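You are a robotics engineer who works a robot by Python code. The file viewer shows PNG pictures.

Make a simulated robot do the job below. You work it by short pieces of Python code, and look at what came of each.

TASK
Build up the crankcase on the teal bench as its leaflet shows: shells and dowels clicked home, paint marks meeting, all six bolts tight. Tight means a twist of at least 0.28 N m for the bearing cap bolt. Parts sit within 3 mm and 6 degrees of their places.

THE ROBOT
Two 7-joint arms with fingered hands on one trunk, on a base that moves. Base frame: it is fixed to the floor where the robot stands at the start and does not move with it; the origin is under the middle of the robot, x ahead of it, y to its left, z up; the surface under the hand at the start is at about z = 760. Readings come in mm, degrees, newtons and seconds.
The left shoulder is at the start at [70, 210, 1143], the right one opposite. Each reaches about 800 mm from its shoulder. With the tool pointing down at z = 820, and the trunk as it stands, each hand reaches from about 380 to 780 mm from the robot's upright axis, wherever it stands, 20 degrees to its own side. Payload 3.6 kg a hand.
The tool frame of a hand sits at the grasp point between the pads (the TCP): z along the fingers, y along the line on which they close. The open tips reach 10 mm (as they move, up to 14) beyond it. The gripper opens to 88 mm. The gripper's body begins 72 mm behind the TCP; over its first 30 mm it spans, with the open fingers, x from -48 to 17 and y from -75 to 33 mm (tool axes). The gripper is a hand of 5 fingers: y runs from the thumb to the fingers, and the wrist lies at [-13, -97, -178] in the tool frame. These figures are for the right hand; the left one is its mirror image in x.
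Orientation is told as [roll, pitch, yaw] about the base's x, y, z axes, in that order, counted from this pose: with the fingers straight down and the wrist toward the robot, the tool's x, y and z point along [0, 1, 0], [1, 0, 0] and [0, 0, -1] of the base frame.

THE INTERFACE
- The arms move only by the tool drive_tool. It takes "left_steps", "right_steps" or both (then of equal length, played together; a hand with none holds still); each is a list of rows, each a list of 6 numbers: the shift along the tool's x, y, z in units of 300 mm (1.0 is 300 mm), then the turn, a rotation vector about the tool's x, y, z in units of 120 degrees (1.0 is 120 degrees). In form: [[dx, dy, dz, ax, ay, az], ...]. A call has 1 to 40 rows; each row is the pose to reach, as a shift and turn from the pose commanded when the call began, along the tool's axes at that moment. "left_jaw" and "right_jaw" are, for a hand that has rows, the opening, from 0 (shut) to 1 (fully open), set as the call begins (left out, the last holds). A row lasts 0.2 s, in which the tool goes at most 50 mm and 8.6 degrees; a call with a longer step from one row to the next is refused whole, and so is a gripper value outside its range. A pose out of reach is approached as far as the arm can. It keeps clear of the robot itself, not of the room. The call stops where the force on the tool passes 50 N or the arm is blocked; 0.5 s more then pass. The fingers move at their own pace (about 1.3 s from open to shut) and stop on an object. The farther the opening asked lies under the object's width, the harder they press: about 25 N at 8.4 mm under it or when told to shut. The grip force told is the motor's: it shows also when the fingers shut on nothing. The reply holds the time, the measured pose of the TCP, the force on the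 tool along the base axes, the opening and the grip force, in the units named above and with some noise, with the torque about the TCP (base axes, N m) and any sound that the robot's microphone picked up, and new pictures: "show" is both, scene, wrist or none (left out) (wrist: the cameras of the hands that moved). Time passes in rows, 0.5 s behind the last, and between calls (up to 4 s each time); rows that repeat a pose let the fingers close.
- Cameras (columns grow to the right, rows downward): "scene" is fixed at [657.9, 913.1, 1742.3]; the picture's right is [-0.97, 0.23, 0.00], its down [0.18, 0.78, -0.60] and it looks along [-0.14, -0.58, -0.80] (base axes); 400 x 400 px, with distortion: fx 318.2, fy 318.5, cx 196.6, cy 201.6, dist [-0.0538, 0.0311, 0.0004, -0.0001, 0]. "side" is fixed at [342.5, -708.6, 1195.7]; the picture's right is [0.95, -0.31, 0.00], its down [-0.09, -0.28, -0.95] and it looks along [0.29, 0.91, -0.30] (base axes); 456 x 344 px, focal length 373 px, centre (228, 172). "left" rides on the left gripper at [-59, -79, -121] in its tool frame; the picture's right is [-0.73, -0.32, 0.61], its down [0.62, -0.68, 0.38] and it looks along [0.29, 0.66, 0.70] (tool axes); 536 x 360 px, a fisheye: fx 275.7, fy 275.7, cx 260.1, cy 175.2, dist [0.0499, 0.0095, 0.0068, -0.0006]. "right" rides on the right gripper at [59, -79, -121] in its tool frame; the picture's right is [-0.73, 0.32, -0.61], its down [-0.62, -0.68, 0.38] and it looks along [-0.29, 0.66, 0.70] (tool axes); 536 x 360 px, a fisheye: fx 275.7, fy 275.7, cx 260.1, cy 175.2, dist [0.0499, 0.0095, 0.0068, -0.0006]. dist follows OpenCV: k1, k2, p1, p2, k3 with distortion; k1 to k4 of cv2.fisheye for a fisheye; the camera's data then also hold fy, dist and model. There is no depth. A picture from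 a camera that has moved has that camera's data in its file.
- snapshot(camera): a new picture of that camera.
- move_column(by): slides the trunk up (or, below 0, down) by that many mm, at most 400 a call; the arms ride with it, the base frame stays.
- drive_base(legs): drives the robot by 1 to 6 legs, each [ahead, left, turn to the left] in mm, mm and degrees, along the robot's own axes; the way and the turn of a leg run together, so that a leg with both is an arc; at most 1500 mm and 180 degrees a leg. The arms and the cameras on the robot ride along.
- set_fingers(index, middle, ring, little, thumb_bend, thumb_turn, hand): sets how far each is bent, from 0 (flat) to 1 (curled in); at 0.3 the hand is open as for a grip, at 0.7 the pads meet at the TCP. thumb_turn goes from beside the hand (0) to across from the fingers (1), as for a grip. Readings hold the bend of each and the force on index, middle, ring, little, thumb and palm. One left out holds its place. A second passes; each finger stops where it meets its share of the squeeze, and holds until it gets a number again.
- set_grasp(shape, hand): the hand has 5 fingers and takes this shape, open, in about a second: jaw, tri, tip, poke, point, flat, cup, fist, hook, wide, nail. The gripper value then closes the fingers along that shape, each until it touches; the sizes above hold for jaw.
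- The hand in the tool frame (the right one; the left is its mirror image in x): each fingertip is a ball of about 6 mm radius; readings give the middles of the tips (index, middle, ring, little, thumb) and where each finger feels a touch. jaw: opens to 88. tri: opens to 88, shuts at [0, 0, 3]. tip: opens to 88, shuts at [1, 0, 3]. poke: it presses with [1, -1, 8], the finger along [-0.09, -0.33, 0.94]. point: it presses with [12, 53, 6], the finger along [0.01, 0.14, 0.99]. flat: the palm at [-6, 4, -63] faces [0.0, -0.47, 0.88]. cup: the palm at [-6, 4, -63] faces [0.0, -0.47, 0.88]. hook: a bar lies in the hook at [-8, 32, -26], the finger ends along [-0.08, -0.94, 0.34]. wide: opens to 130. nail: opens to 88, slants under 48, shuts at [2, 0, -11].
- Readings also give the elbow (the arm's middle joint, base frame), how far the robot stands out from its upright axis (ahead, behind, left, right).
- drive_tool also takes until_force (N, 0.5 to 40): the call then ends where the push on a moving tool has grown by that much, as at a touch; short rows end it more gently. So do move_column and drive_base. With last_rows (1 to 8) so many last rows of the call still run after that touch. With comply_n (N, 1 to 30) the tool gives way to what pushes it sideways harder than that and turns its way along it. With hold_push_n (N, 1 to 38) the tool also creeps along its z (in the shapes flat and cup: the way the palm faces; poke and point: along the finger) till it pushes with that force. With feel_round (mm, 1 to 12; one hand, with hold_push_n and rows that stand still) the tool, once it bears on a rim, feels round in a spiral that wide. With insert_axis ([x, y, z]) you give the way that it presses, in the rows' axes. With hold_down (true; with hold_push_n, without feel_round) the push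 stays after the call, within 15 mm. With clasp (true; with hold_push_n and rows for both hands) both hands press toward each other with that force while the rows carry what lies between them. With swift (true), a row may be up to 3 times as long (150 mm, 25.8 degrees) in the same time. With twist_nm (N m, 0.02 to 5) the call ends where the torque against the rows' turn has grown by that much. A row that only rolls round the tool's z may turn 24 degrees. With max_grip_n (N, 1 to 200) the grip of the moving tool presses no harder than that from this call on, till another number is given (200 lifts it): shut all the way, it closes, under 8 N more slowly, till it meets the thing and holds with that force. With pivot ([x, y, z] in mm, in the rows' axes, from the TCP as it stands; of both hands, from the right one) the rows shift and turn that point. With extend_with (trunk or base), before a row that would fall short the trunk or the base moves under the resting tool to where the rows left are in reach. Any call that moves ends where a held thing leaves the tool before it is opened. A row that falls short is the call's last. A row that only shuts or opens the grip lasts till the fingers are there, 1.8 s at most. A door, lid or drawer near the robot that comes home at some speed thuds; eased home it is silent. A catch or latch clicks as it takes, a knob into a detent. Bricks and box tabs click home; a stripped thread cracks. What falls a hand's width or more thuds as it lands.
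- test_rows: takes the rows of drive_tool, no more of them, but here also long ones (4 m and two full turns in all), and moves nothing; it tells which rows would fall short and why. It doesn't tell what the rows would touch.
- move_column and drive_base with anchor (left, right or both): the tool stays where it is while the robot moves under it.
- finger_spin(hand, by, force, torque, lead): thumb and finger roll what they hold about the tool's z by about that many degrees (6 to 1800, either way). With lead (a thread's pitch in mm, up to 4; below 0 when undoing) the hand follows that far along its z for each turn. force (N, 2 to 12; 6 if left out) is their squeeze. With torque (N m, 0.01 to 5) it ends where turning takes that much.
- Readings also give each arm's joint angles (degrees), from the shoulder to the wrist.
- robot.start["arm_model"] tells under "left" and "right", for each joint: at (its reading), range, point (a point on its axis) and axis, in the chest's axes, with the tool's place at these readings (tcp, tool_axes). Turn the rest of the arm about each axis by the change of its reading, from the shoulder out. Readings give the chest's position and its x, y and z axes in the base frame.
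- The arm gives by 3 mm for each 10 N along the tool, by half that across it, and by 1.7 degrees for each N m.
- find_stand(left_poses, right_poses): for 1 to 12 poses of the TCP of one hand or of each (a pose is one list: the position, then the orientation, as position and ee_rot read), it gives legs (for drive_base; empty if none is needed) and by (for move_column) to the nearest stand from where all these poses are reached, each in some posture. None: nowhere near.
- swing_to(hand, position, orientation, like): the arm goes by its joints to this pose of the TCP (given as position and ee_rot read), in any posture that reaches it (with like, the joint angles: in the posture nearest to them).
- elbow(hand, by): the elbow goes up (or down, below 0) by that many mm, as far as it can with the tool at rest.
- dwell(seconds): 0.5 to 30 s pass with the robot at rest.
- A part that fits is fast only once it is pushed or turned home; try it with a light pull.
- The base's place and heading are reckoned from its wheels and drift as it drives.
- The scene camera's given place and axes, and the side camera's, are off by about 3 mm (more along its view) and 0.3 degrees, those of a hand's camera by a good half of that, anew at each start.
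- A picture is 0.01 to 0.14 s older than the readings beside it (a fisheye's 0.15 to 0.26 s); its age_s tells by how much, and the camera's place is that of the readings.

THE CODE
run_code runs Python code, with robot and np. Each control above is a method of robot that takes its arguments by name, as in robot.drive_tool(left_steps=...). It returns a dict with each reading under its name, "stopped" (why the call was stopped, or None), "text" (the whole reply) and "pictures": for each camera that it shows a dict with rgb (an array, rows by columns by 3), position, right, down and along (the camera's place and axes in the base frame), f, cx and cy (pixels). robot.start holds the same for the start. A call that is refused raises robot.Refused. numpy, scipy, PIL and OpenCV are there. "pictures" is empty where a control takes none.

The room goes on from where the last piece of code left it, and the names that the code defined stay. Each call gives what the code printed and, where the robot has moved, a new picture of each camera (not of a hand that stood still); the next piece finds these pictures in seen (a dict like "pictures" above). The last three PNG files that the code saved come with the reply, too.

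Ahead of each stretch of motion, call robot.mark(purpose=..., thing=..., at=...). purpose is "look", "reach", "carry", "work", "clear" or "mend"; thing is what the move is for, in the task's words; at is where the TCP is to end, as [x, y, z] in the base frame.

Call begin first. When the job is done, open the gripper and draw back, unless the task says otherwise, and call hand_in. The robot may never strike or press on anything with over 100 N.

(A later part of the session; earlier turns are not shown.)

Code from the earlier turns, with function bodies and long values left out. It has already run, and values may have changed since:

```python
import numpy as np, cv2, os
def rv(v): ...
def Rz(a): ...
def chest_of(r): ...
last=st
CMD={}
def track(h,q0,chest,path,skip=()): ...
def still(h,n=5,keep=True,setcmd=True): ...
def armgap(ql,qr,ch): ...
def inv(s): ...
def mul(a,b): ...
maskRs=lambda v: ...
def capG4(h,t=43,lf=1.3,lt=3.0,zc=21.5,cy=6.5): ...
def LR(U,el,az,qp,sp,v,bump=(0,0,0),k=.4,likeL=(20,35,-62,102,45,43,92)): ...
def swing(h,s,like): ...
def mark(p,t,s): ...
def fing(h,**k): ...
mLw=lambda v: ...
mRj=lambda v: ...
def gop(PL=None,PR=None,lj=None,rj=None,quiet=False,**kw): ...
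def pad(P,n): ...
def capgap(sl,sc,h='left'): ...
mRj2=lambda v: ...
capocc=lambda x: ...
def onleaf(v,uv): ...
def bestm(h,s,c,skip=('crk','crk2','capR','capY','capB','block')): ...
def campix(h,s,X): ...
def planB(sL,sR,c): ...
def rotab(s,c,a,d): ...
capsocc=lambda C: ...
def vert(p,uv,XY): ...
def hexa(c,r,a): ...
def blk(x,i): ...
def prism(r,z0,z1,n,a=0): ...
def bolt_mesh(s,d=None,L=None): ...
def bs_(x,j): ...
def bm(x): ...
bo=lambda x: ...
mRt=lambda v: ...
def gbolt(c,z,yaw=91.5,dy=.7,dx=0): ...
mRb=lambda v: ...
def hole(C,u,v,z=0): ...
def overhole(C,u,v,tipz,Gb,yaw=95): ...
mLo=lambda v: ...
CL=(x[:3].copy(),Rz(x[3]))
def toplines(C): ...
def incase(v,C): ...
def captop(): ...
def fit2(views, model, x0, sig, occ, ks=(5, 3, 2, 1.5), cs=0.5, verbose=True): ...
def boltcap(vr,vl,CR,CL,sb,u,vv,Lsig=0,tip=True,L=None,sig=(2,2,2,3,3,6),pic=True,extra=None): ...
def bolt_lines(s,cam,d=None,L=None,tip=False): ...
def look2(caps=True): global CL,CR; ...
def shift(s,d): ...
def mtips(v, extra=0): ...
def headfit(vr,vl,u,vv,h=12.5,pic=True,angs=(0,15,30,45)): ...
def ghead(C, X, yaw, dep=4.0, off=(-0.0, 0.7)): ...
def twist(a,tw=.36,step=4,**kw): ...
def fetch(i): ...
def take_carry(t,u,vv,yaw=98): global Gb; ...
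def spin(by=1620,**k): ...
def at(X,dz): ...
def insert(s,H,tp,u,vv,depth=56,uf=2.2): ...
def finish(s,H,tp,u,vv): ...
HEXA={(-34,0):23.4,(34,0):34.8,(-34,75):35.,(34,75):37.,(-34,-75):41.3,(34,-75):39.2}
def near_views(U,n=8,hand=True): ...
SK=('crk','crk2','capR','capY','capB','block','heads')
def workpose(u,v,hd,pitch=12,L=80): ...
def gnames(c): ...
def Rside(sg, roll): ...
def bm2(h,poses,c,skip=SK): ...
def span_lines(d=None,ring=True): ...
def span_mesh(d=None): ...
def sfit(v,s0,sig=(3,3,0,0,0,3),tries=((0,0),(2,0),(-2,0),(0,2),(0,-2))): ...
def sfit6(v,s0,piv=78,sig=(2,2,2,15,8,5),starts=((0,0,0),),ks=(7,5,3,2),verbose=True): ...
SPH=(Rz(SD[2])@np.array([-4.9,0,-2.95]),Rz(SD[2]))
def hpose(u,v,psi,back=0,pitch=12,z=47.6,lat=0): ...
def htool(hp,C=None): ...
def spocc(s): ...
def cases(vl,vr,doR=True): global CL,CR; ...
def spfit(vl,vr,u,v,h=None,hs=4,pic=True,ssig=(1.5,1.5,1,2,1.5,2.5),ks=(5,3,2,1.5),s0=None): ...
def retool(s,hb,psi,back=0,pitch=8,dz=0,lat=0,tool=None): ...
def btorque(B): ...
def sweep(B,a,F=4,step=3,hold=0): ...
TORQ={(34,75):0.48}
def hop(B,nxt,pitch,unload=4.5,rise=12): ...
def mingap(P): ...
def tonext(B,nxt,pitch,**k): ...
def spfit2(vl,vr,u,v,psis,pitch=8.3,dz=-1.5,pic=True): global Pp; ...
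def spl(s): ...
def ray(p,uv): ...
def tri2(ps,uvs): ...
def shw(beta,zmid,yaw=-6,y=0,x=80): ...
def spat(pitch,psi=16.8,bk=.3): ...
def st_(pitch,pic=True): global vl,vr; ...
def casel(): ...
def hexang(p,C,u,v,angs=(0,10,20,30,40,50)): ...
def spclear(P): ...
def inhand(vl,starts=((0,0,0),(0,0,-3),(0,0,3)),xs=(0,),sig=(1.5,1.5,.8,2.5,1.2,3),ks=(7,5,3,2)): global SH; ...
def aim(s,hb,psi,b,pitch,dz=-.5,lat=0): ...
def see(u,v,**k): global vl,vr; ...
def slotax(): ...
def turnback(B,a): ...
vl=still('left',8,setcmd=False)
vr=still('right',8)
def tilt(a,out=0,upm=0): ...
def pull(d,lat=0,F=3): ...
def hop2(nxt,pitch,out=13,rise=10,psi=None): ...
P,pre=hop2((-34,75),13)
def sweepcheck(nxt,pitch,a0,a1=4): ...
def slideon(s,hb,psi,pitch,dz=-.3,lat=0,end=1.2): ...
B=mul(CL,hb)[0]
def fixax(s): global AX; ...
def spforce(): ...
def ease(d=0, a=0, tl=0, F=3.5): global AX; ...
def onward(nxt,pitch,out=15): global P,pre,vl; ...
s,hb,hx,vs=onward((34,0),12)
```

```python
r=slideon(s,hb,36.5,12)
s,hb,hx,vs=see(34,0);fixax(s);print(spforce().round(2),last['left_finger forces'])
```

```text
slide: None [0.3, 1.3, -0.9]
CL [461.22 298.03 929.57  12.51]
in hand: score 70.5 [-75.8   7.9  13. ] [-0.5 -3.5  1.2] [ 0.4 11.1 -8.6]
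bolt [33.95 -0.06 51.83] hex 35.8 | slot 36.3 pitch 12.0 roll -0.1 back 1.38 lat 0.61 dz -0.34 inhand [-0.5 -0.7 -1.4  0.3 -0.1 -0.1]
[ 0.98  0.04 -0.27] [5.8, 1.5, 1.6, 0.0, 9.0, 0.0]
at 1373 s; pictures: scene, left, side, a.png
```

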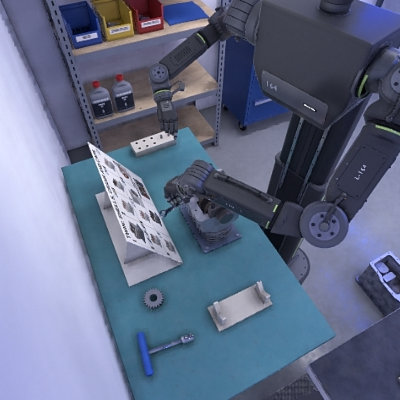

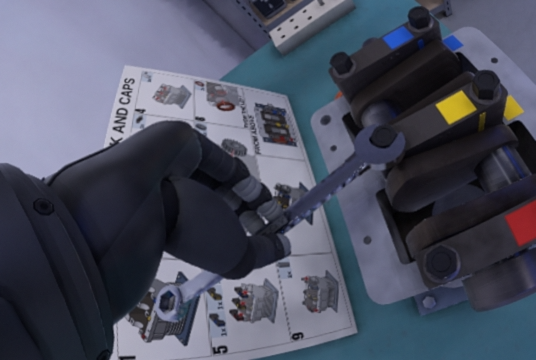

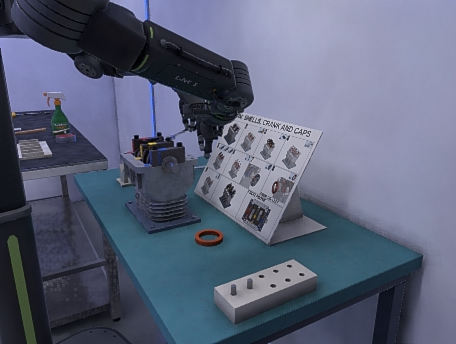

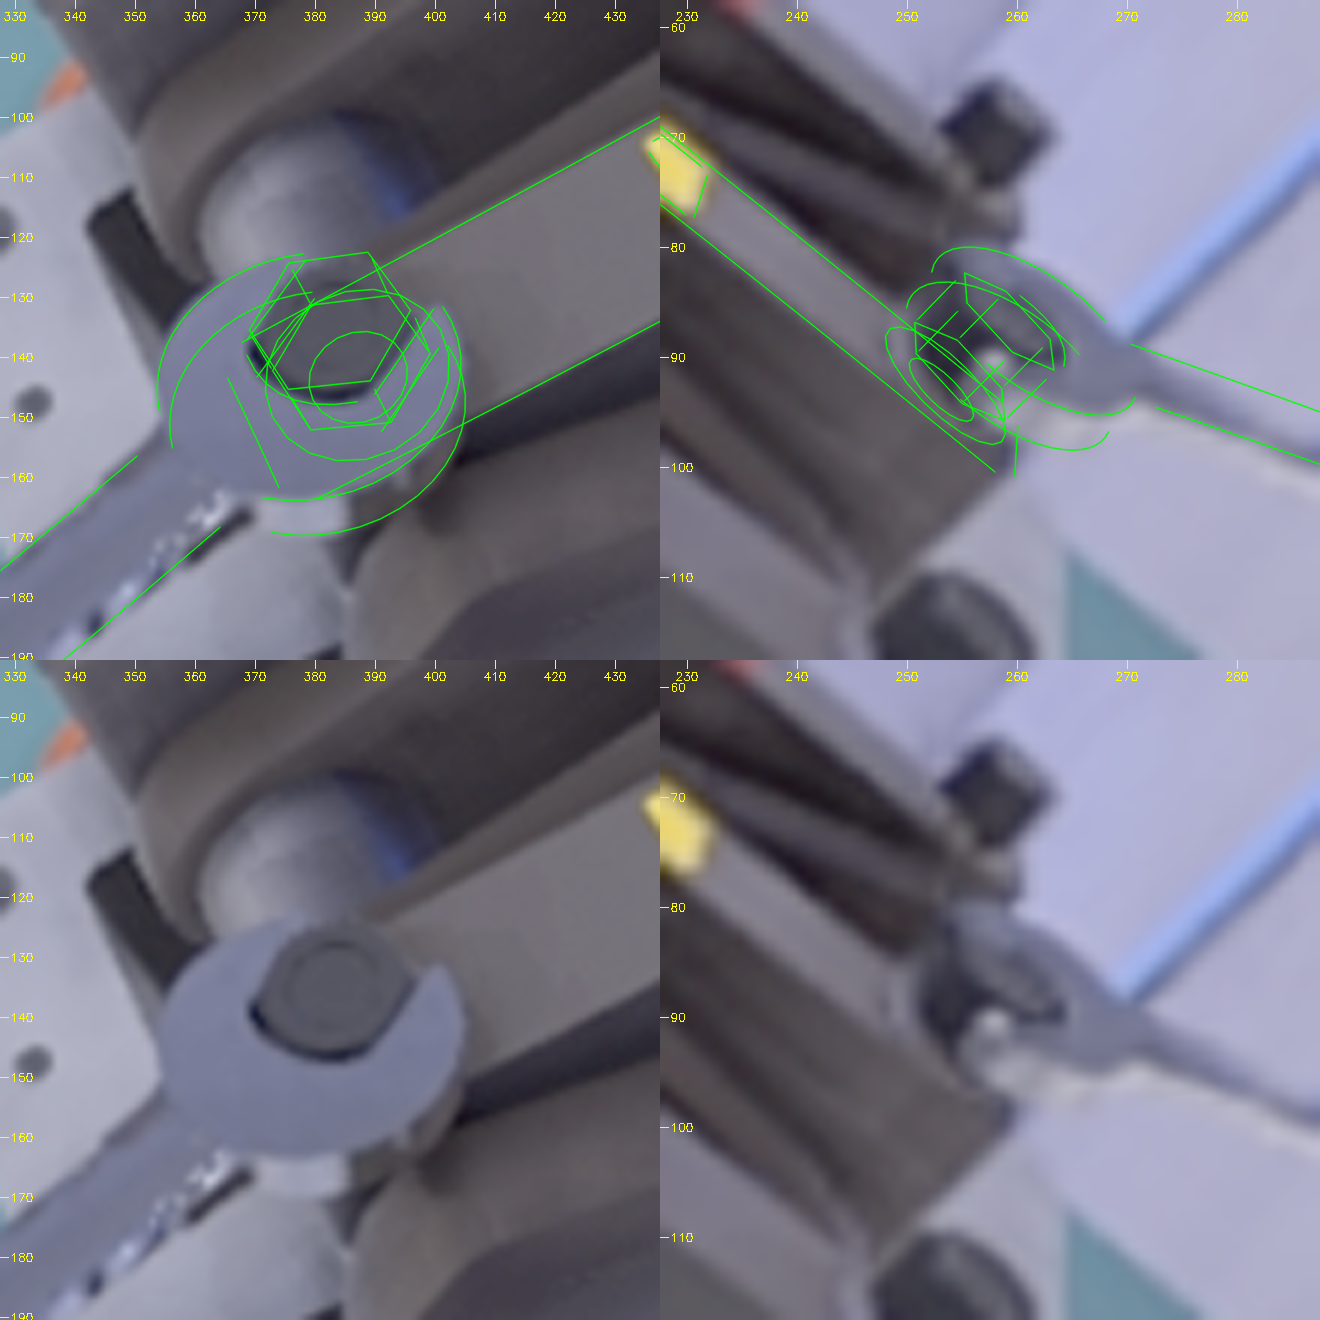

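```python
def tighten(k,a):
    global B,s,hb,hx,vs
    B=mul(CL,hb)[0];c=CMD['left'];a0=np.degrees(np.arctan2(*mul(s,SPH)[1][1::-1,0]))
    Pq=[(B+Rz(-x)@(c[0]-B),Rz(-x)@c[1]) for x in np.linspace(0,a,6)];tr=track('left',last['left_joint angles'],chest_of(last),Pq,SK);print(tr,'arm gap',armgap2(tr['q']))
    assert tr['err']<2 and tr['worst'][0]>25
    mark('work','bearing cap bolt',Pq[-1]);r=sweep(B,a,F=6.3,step=4,hold=2);btorque(B)
    s,hb,hx,vs=see(*k,h=a0-a+3.5);t=btorque(B);fixax(s);print(spforce().round(2));TORQ[k]=round(t,2);HEXA[k]=round(np.degrees(np.arctan2(*mul(s,SPH)[1][1::-1,0])),1)
def armgap2(q): return round(float(armgap(q,last['right_joint angles'],chest_of(last))))
try: print(armgap2(last['left_joint angles']))
except Exception as e: print(e)
```

```text
220
at 1373 s; pictures: none, as the robot has not moved
```

```python
tighten((34,0),31)
```

```text
{'worst': (88, 'case', 5), 'jm': 12, 'err': np.float64(0.0), 'q': array([ 52.,  -1., -78.,  70.,  79., -69., -60.])} arm gap 186
turned 31.1 None F [-0.7, 6.9, -1.1] T [0.03, 0.04, 0.03] []
torque 0.517 (lever part 0.487 Tz 0.03 ) radial -0.93 Fz -1.01 ff [4.1, 1.4, 0.0, 0.0, 11.3, 0.0] None
CL [460.89 295.76 929.69  12.52]
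in hand: score 66.3 [-76.2  11.   13.4] [-1.6 -4.   1.7] [  1.4  10.9 -11.3]
bolt [34.21 -0.2  51.64] hex 7.8 | slot 8.0 pitch 12.4 roll 0.1 back 1.09 lat 0.93 dz -0.65 inhand [-0.5 -0.5 -1.1 -0.  -0.2  0. ]
torque 0.525 (lever part 0.475 Tz 0.05 ) radial -0.76 Fz -0.49 ff [4.0, 1.1, 0.0, 0.0, 11.2, 0.0] None
[1.01 5.8  0.1 ]
at 1376 s; pictures: scene, left, side, a.png
```

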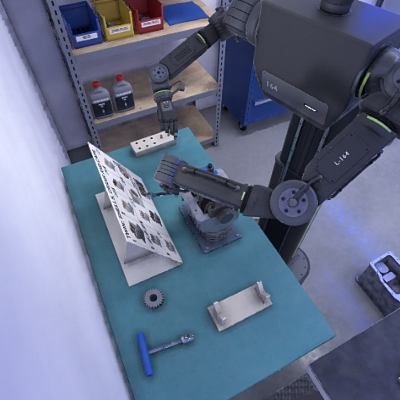

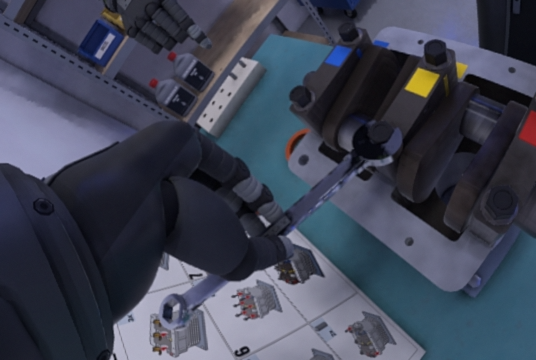

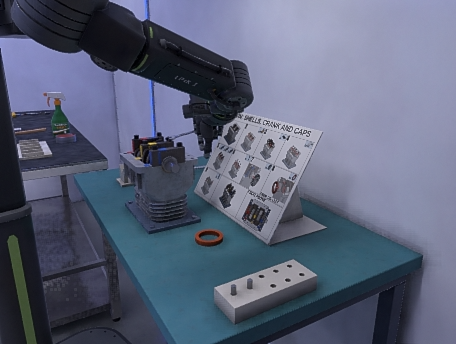

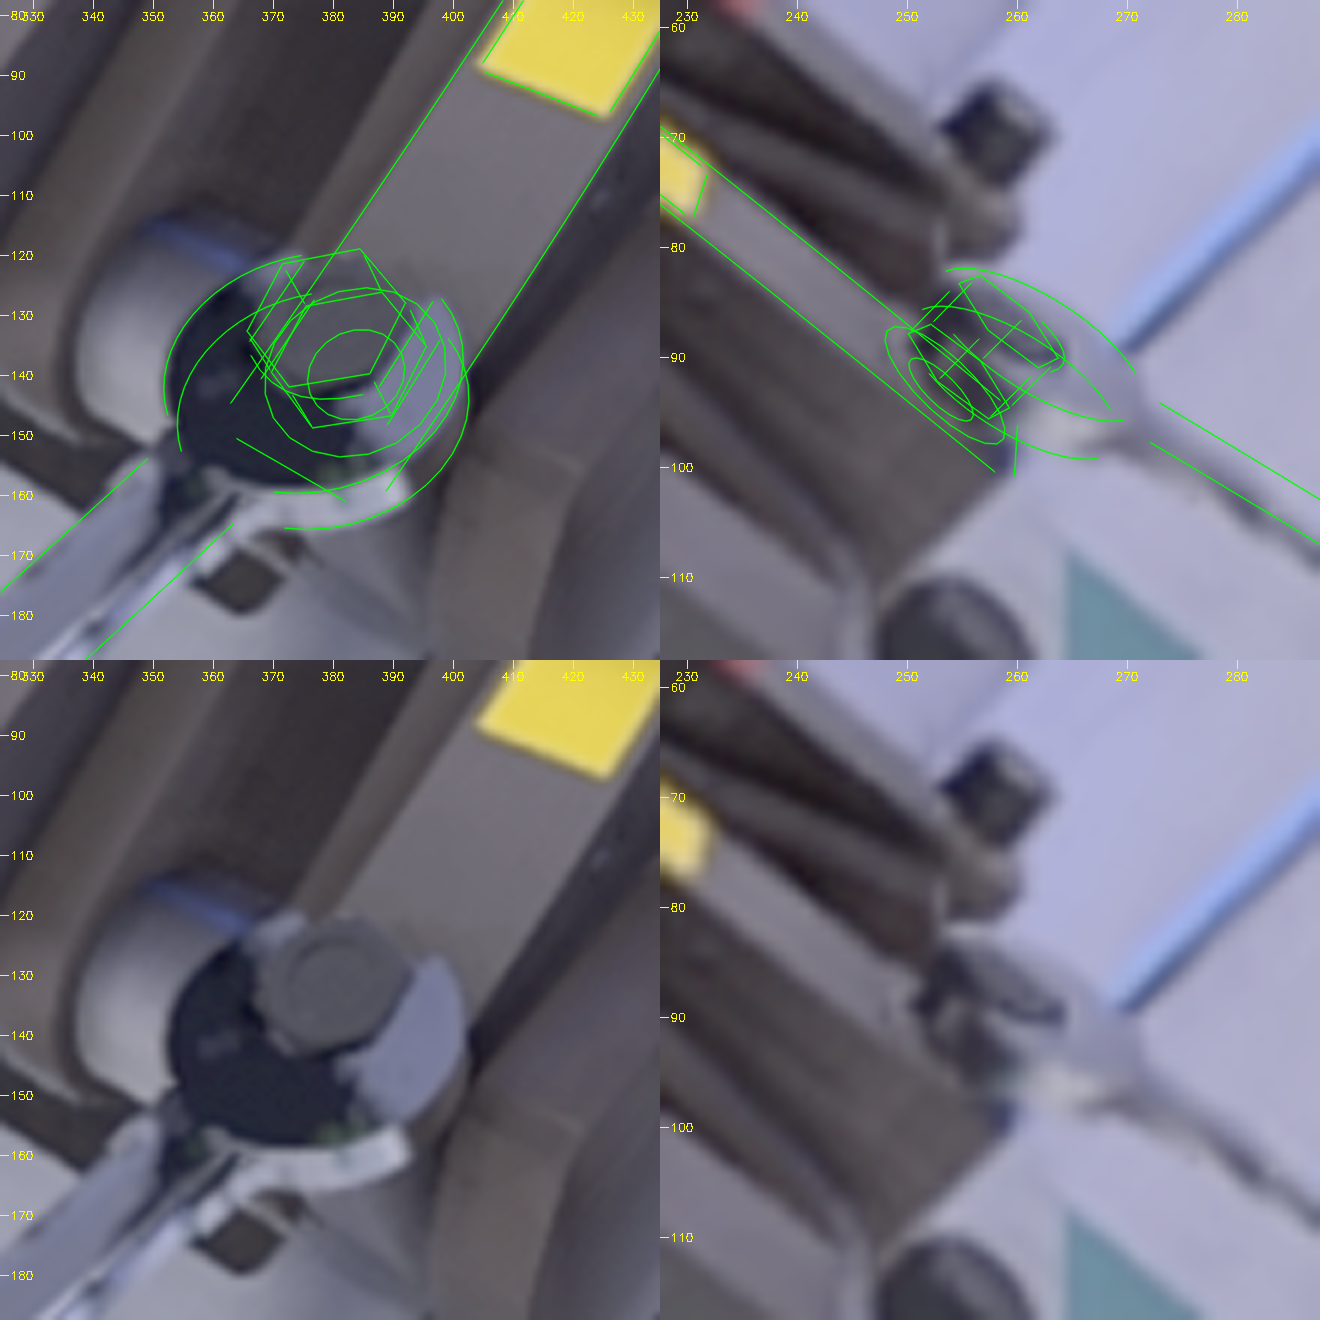

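```python
def release(unl=3.8,tl=10):
    global AX
    c=CMD['left'];la=np.cross([0,0,1],AX);la/=np.linalg.norm(la);Hc=B-[0,0,3.8];P=[]
    for a,t,d in ((unl,0,0),(unl,tl*.4,.6),(unl,tl*.8,1.6),(unl,tl,2.8),(unl,tl,3.6),(unl,tl,3.6),(unl,tl,3.6)):
        R1=rv(-t*la);R=Rz(a)@R1;P.append((Hc+R@(c[0]-Hc)+d*(R1@AX),R@c[1]))
    AX=rv(-tl*la)@AX;mark('clear','bearing cap bolt',P[-1]);r=gop(PL=P,quiet=True);f=spforce();print('eased',r['stopped'],f.round(2),r['left_finger forces'])
    for i in range(5):
        if f[0]>-1.3 and i>0: return True
        if f[0]<-4.8: f=ease(0,float(np.clip(f[1]*.4,-.5,.5)),3)
        else: f=ease(1.2,float(np.clip(f[1]*.4,-.5,.5)))
        if last['stopped']: return False
    return f[0]>-1.3
ok=release();print(ok)
```

```text
eased None [-3.77  1.24  0.08] [4.9, 2.6, 1.2, 0.1, 9.1, 0.0]
out 1.2 back 0.5 tilt 0 None [-4.7   1.26  0.1 ] [-0.01, 0.0, 0.03] [5.1, 2.7, 1.4, 0.1, 9.0, 0.0] None
out 1.2 back 0.5 tilt 0 None [-4.91  1.45 -0.17] [0.02, 0.0, -0.03] [5.3, 2.6, 1.8, 0.1, 9.5, 0.0] None
out 0 back 0.5 tilt 3 None [-1.05 -0.1   0.17] [-0.01, 0.01, 0.03] [5.5, 2.1, 2.3, 0.0, 9.8, 0.0] None
True
at 1380 s; pictures: scene, left, side
```

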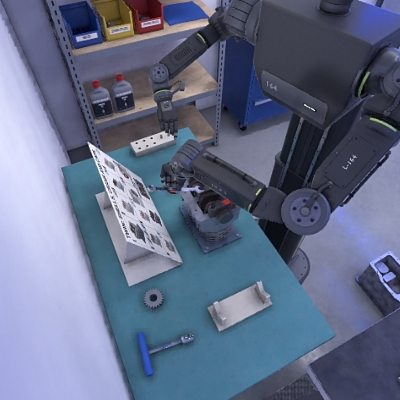

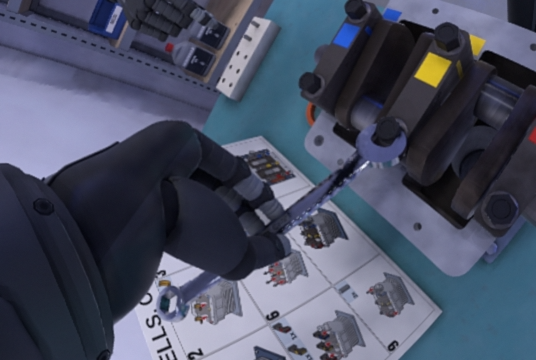

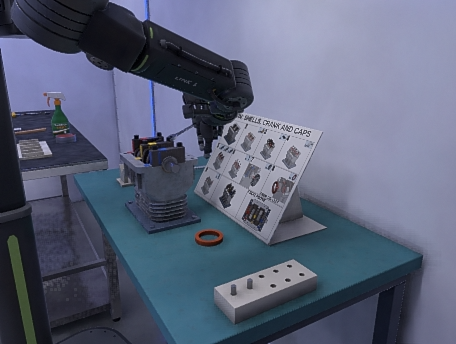

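```python
s,hb,hx,vs=onward((-34,0),14,out=14)
```

```text
in hand: score 61.5 [-77.1   8.9  14.7] [-2.1 -3.4  1.7] [ 1.1 11.9 -9.3]
6 3.3 {'worst': (93, 'case', 5), 'jm': 17, 'err': np.float64(0.3), 'q': array([ 47.,  13., -80.,  97.,  63., -63., -30.])}
None [-0.3, 0.2, -0.5]
t 1383.2 stopped: None
left pos [ 519.   327.8 1004.5] bench [  63.3   20.  1004.5] rot [1.0, 3.6, -76.8] F [-0.1, 0.9, -0.7] T [0.01, 0.01, -0.01] w 4.8 gf 10.4 ff [6.0, 2.0, 2.1, 0.1, 9.9, 0.1] 
   q [46.4, 12.6, -79.7, 97.4, 62.5, -63.5, -29.2] clear 48.0 heads
   left_touch : [[-6.5, 5.3, 4.0], [9.5, 2.9, 3.0], [23.0, 0.9, -0.2], None, [0.6, -9.2, 3.4]]
   left joints allow a turn about the tool's z of : [90.0, -60.0]
CL [461.87 297.65 929.23  12.5 ]
in hand: score 70.1 [-76.7   9.   15.6] [-1.9 -3.4  1.7] [ 1.5 12.5 -9.4]
bolt [-34.08  -0.13  51.59] hex 24.3 | slot 24.8 pitch 16.0 roll -0.8 back 18.72 lat -2.33 dz -2.15 inhand [-0.6  0.6  0.1 -0.5 -1.5  1.2]
[(np.float64(36.7), np.float64(27.6)), (np.float64(36.4), np.float64(29.2)), (np.float64(31.1), np.float64(20.1))]
at 1384 s; pictures: scene, left, side, a.png
```

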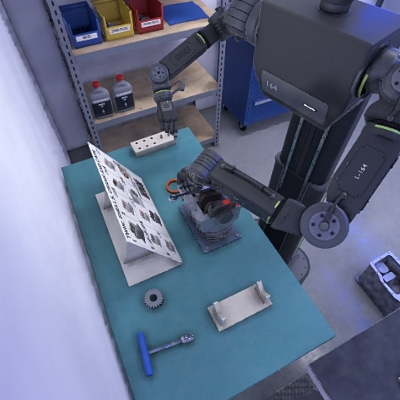

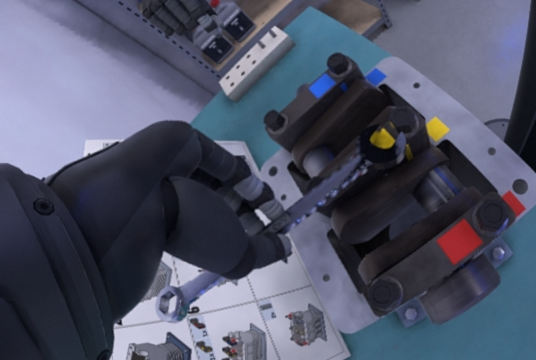

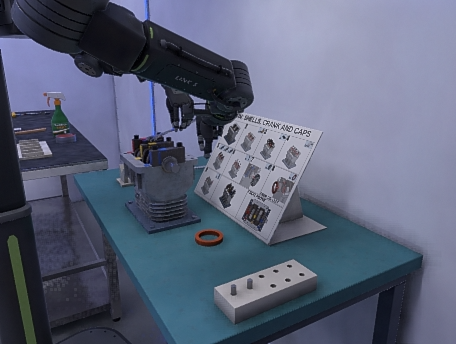

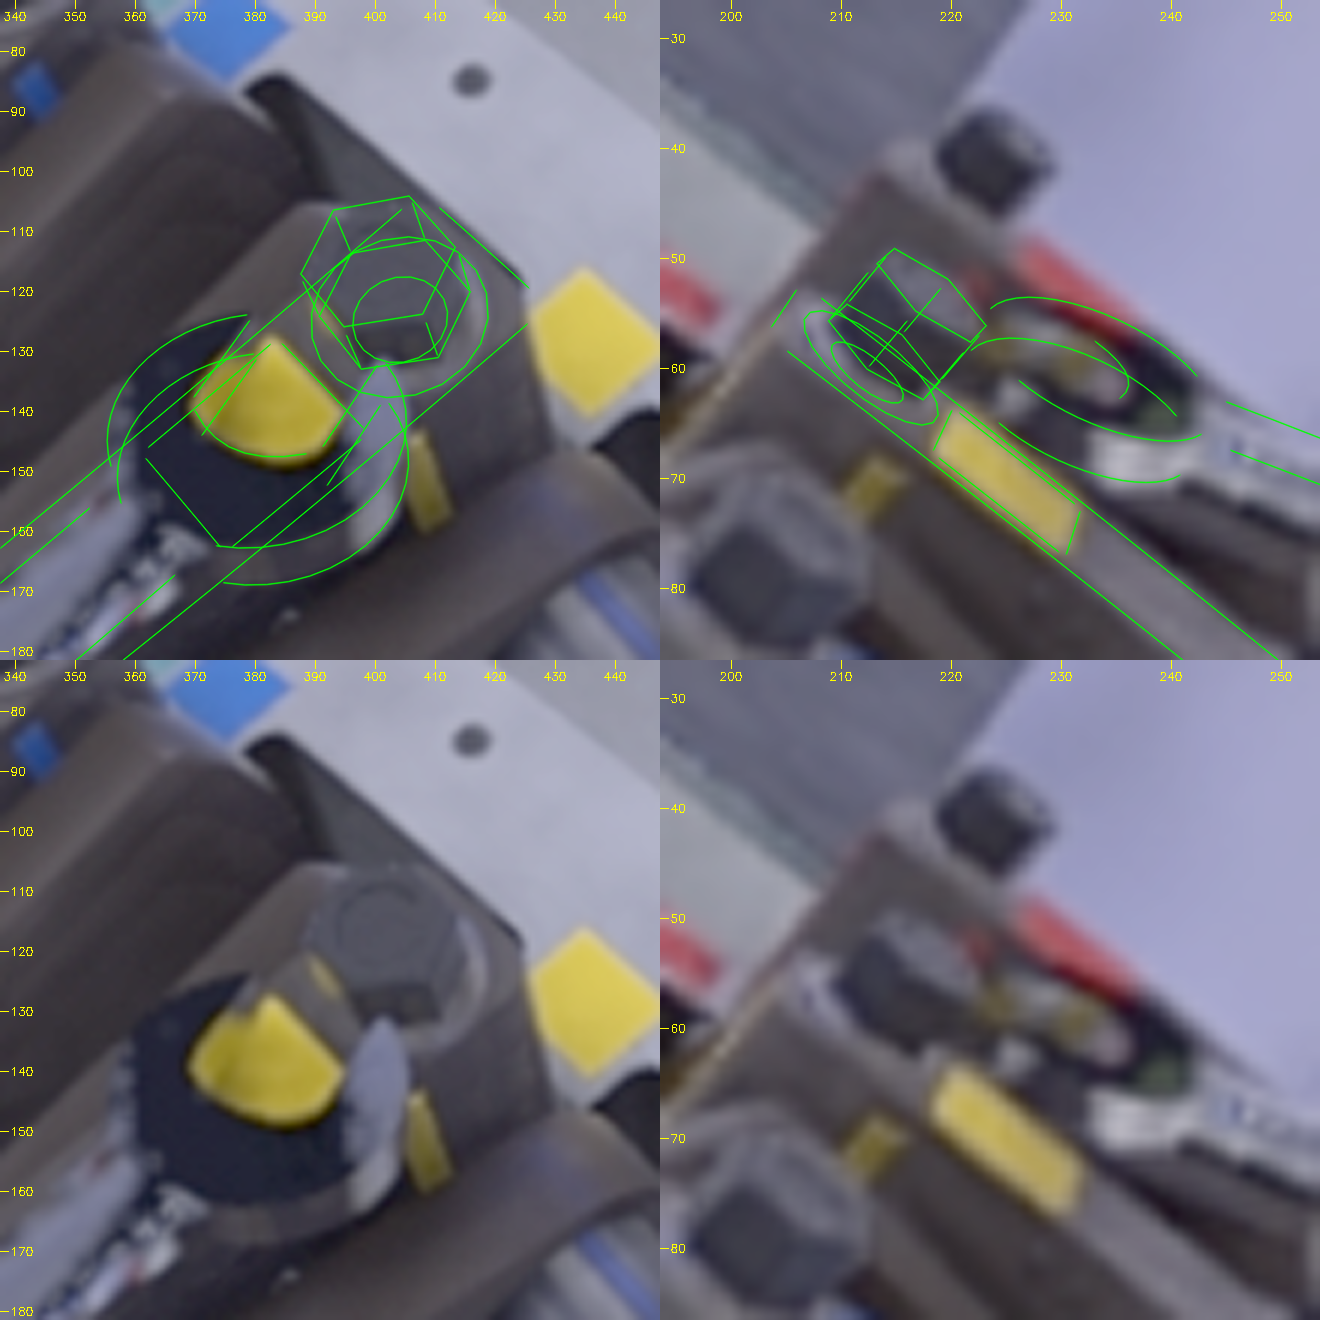

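```python
r=slideon(s,hb,25.5,14)
s,hb,hx,vs=see(-34,0);fixax(s);print(spforce().round(2),last['left_finger forces'])
```

```text
slide: None [0.9, 0.7, 0.1]
CL [461.17 297.59 929.9   12.56]
in hand: score 49.3 [-76.9   7.6  14.6] [-1.8 -4.2  1.8] [-0.9 11.9 -8.8]
bolt [-34.01  -0.24  51.39] hex 22.3 | slot 23.7 pitch 11.1 roll -0.7 back 2.64 lat 2.5 dz 3.79 inhand [ 0.3  0.5  0.4  0.2  0.5 -0.2]
[ 0.55 -0.21  0.16] [5.6, 2.1, 2.1, 0.0, 10.0, 0.0]
at 1386 s; pictures: scene, left, side, a.png
```

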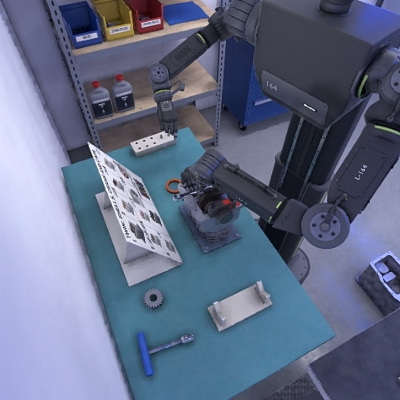

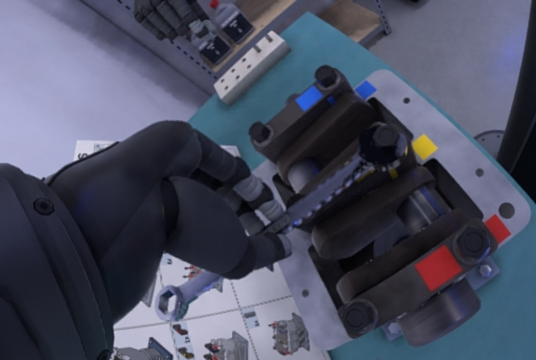

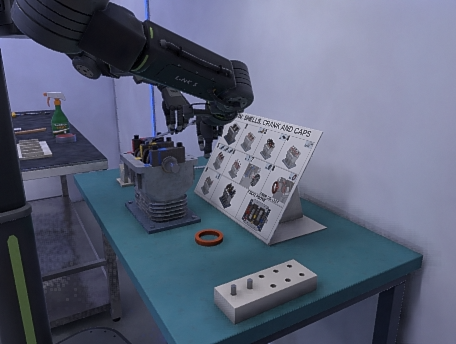

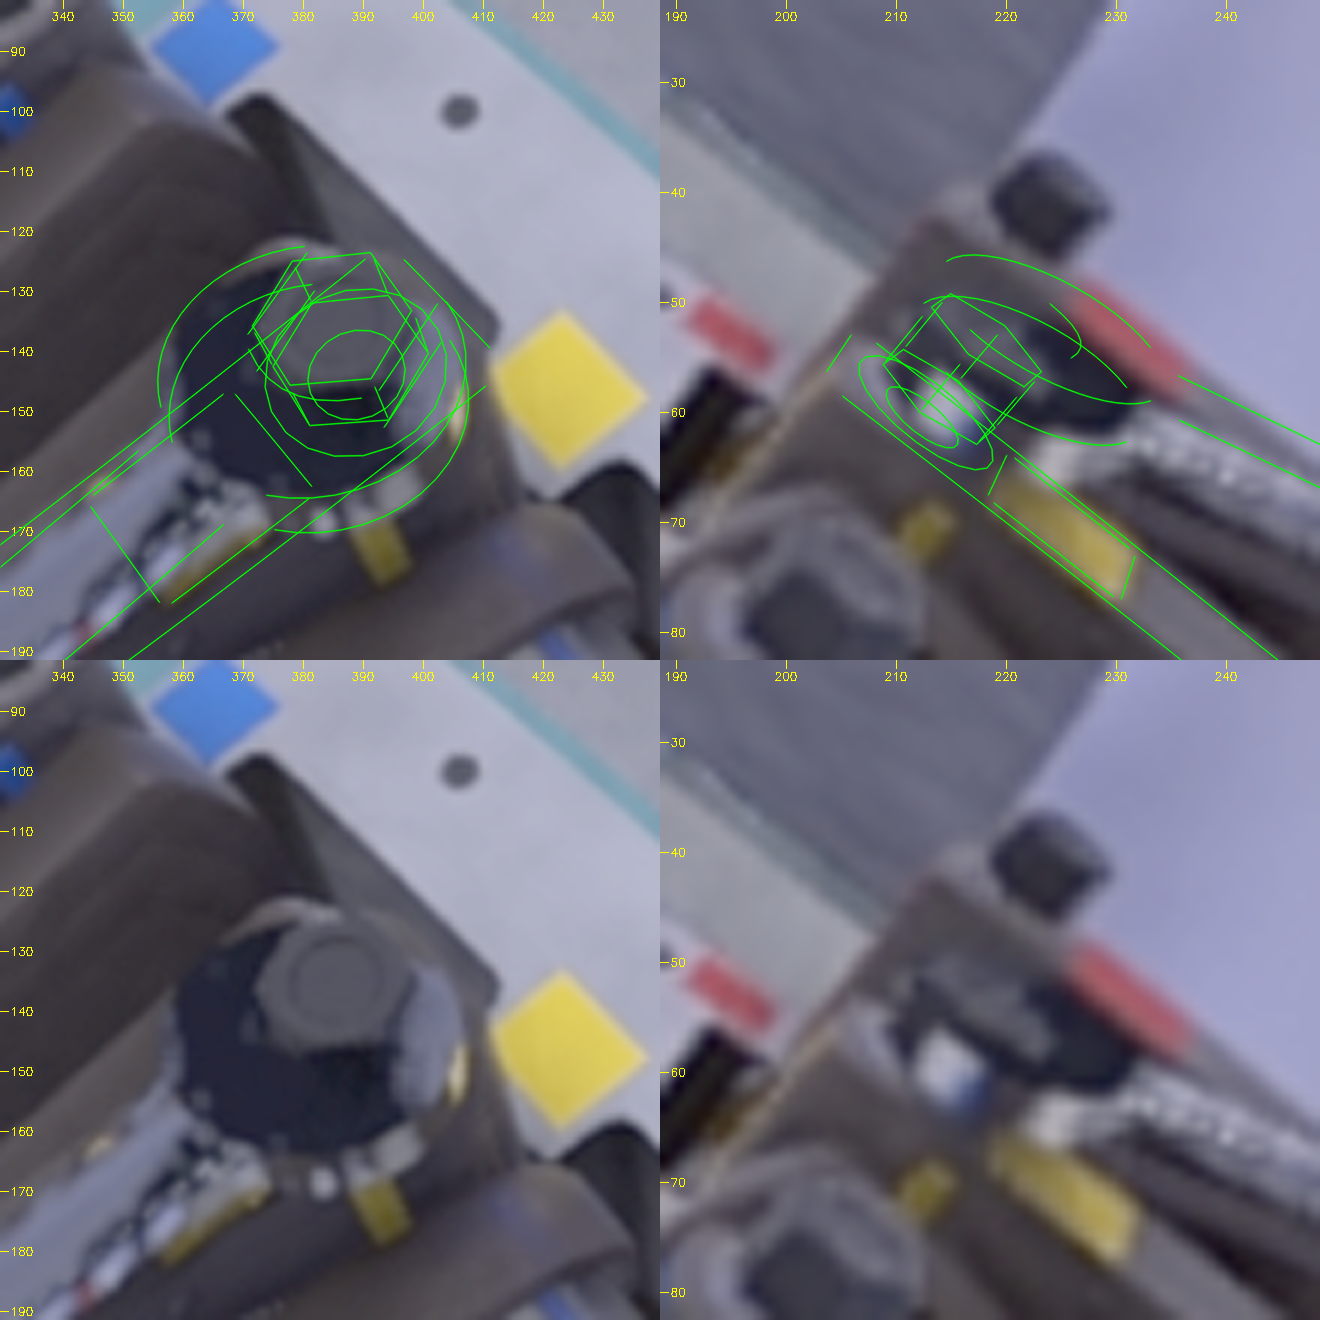

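```python
s0=mul(hpose(-34,0,25.5,1.4,14,z=47.3),inv(SPH))
s,hb,hx,vs=spfit(vl,vr,-34,0,h=25,s0=s0,ssig=(1,1,1,2,1.2,1.5),ks=(3,2,1.5));fixax(s)
SH=mul(inv(vl['fused']),mul(CL,s));print(SH[0].round(1))
```

```text
bolt [-3.399e+01 -4.000e-02  5.151e+01] hex 24.0 | slot 25.1 pitch 14.4 roll -0.8 back 1.8 lat 0.42 dz -1.46 inhand [ 0.1 -0.2 -0.2 -0.8 -0.6 -0.4]
[-77.1   9.1  18.3]
at 1386 s; pictures: a.png
```

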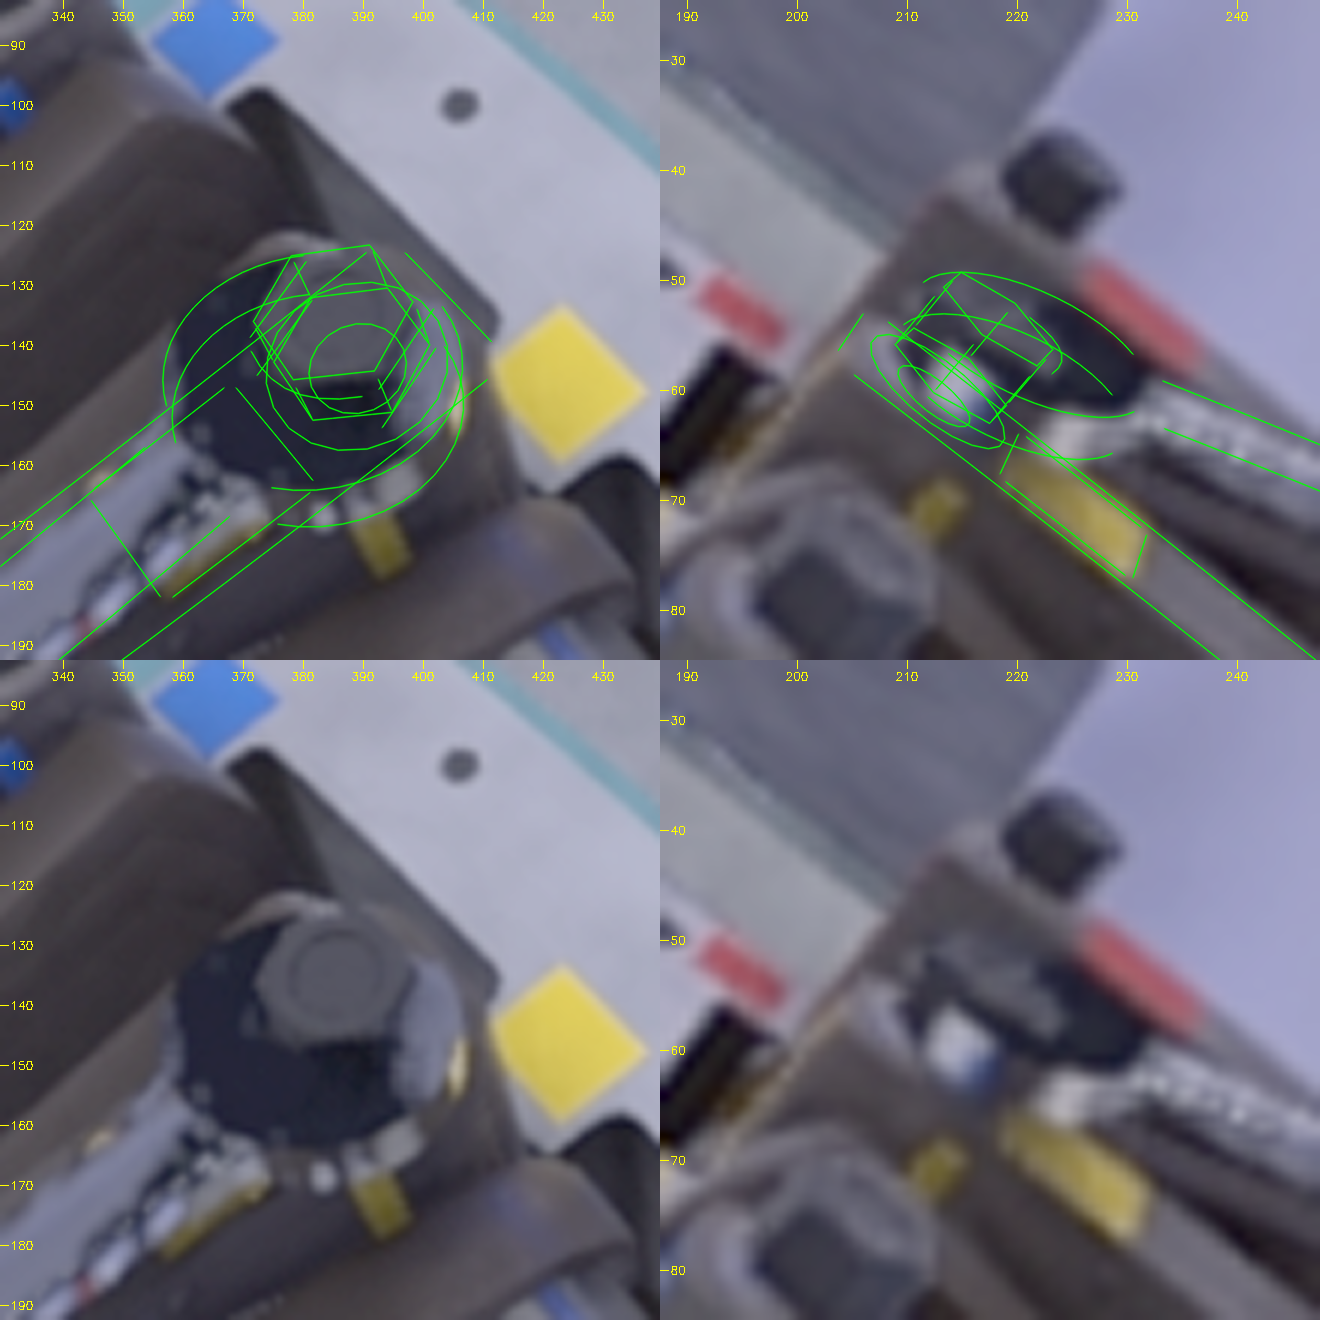

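```python
tighten((-34,0),20)
```

```text
{'worst': (87, 'case', 5), 'jm': 13, 'err': np.float64(0.0), 'q': array([ 49.,   5., -83.,  87.,  75., -68., -49.])} arm gap 163
turned 20.0 None F [-1.1, 5.1, -0.5] T [0.02, -0.01, 0.02] []
torque 0.493 (lever part 0.473 Tz 0.02 ) radial -1.43 Fz -0.86 ff [4.4, 0.9, 1.2, 0.0, 11.5, 0.1] None
CL [461.1  297.75 930.    12.53]
in hand: score 65.0 [-76.4  10.4  16.7] [-2.4 -4.6  1.4] [ -1.1  13.9 -11.2]
bolt [-3.399e+01 -5.000e-02  5.166e+01] hex 8.7 | slot 6.5 pitch 13.3 roll -1.6 back 1.95 lat 0.34 dz -1.33 inhand [-0.6 -0.6 -1.6  0.4  0.   0. ]
torque 0.453 (lever part 0.433 Tz 0.02 ) radial -1.3 Fz -1.01 ff [4.8, 0.9, 1.3, 0.0, 11.5, 0.1] None
[ 0.12  5.38 -0.24]
at 1389 s; pictures: scene, left, side, a.png
```

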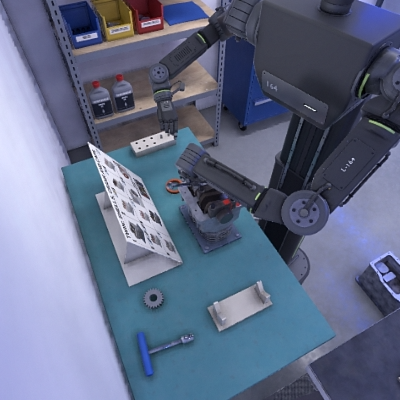

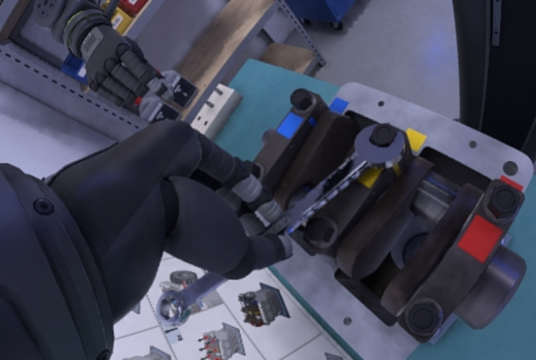

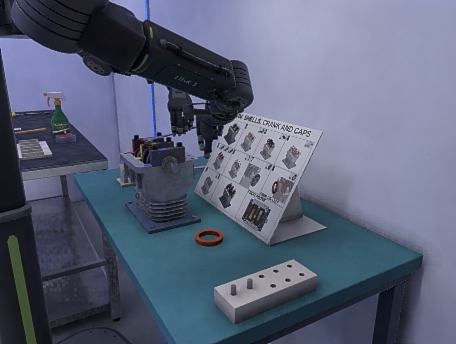

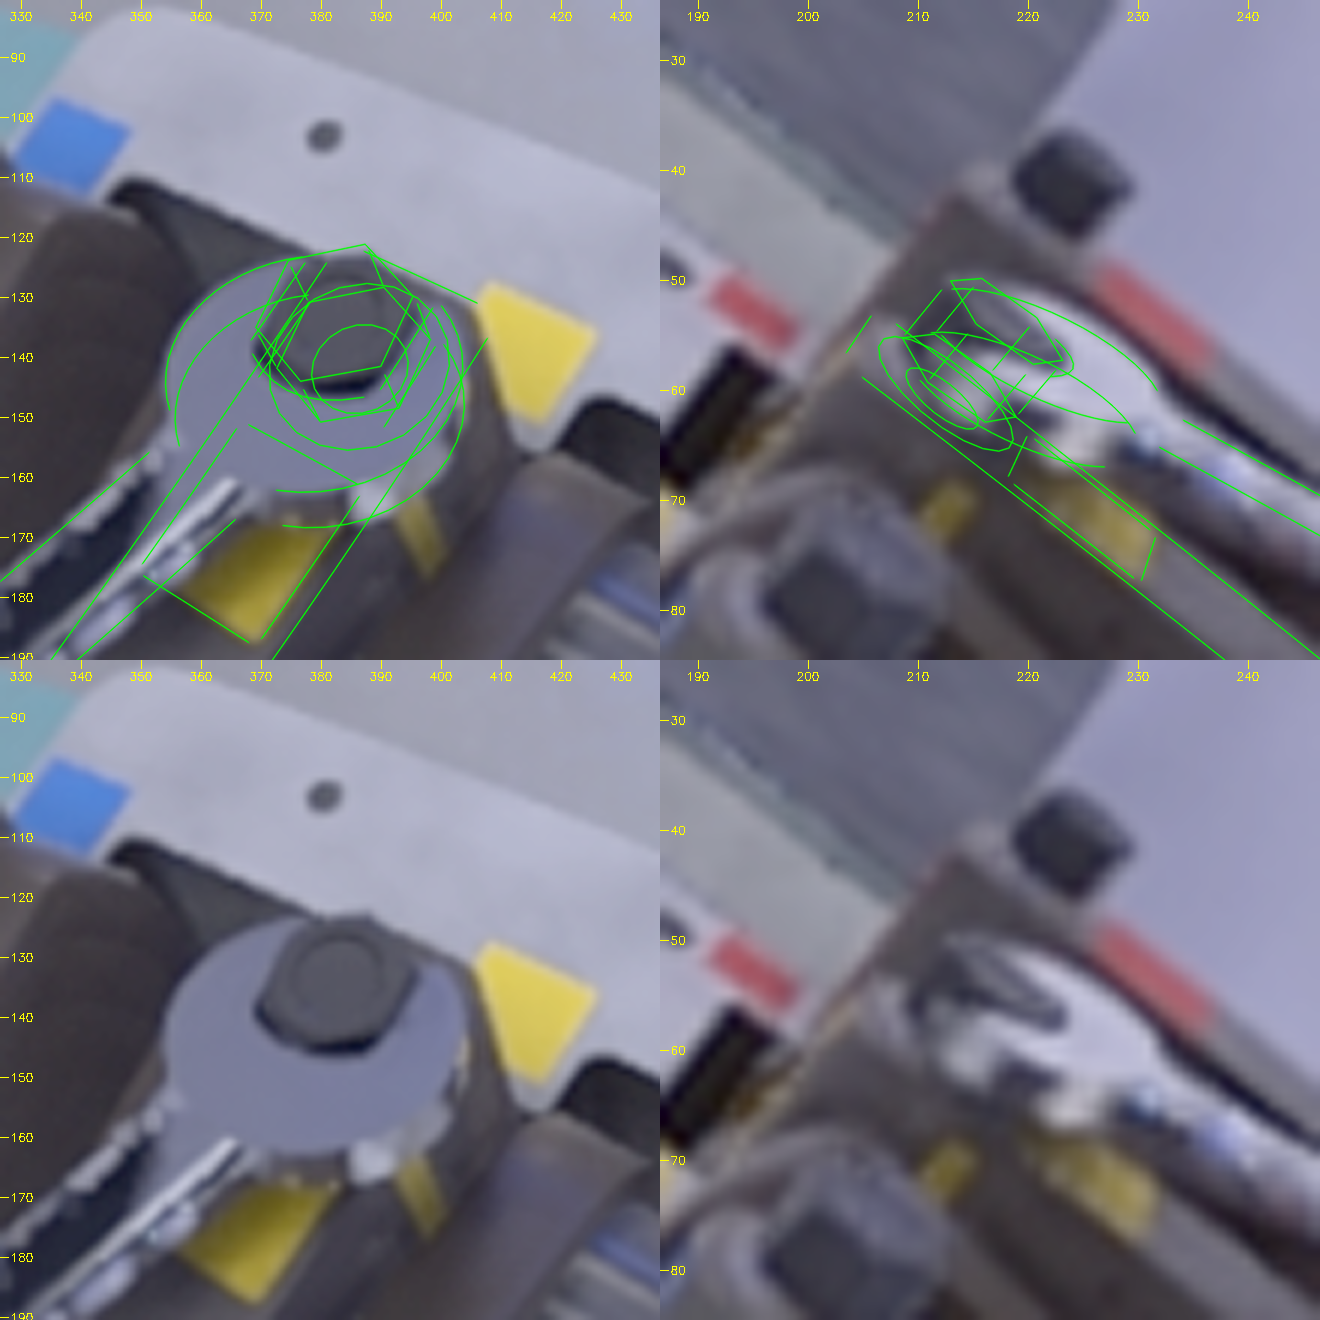

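```python
ok=release(3.8,12);print(ok)
```

```text
eased None [-0.51  0.31  0.16] [5.7, 1.9, 2.6, 0.0, 10.2, 0.0]
out 1.2 back 0.12 tilt 0 None [ 0.02 -0.02  0.17] [0.01, -0.02, 0.03] [5.8, 1.9, 2.4, 0.0, 10.1, 0.0] None
True
at 1391 s; pictures: scene, left, side
```

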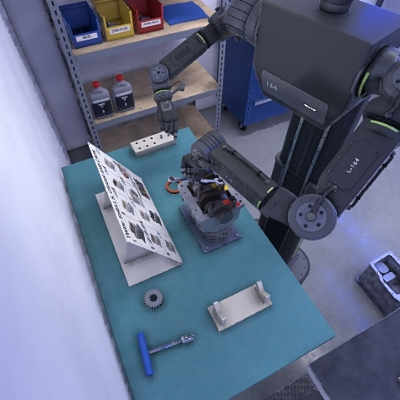

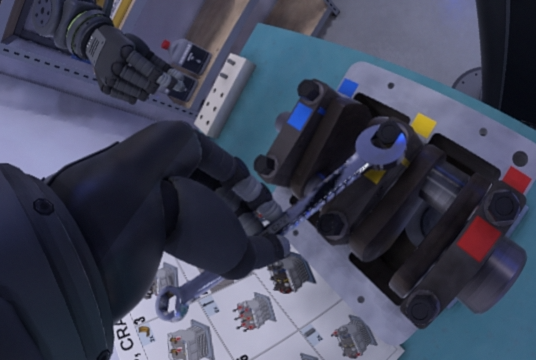

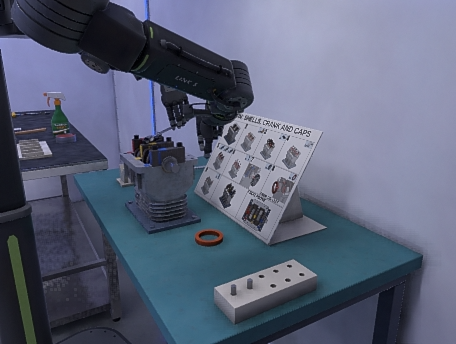

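```python
s,hb,hx,vs=onward((-34,-75),14,out=15)
```

```text
in hand: score 64.1 [-76.4   8.4  16.3] [-1.9 -4.1  1. ] [-0.8 13.8 -9.3]
8 8.1 {'worst': (91, 'case', 7), 'jm': 15, 'err': np.float64(0.4), 'q': array([ 42.,   7., -80.,  98.,  46., -65.,  -3.])}
None [-0.4, -0.7, -1.7]
t 1394.0 stopped: None
left pos [ 519.3  281.8 1002. ] bench [  53.8  -25.  1002. ] rot [-0.7, 5.3, -58.8] F [-0.2, -0.3, -0.6] T [-0.02, -0.03, -0.01] w 5.7 gf 9.9 ff [6.3, 1.8, 2.5, 0.1, 10.5, 0.0] 
   q [42.1, 6.4, -80.2, 98.2, 45.3, -66.0, -3.0] clear 48.0 heads
   left_touch : [[-4.8, 5.6, 3.8], [8.5, 3.0, 3.3], [21.4, 0.8, -1.0], None, [1.0, -8.8, 1.8]]
   left joints allow a turn about the tool's z of : [90.0, -40.0]
CL [461.57 297.83 929.38  12.48]
in hand: score 67.1 [-76.4  10.4  16. ] [-2.1 -3.4  0.9] [  0.7  13.6 -10.4]
bolt [-33.89 -74.79  51.81] hex 42.2 | slot 42.4 pitch 14.7 roll 0.8 back 18.98 lat -2.79 dz -0.9 inhand [-0.6 -0.7 -0.9 -0.4 -0.4  0.2]
[(np.float64(35.8), np.float64(41.0)), (np.float64(35.6), np.float64(43.6)), (np.float64(34.8), np.float64(35.7))]
at 1395 s; pictures: scene, left, side, a.png
```

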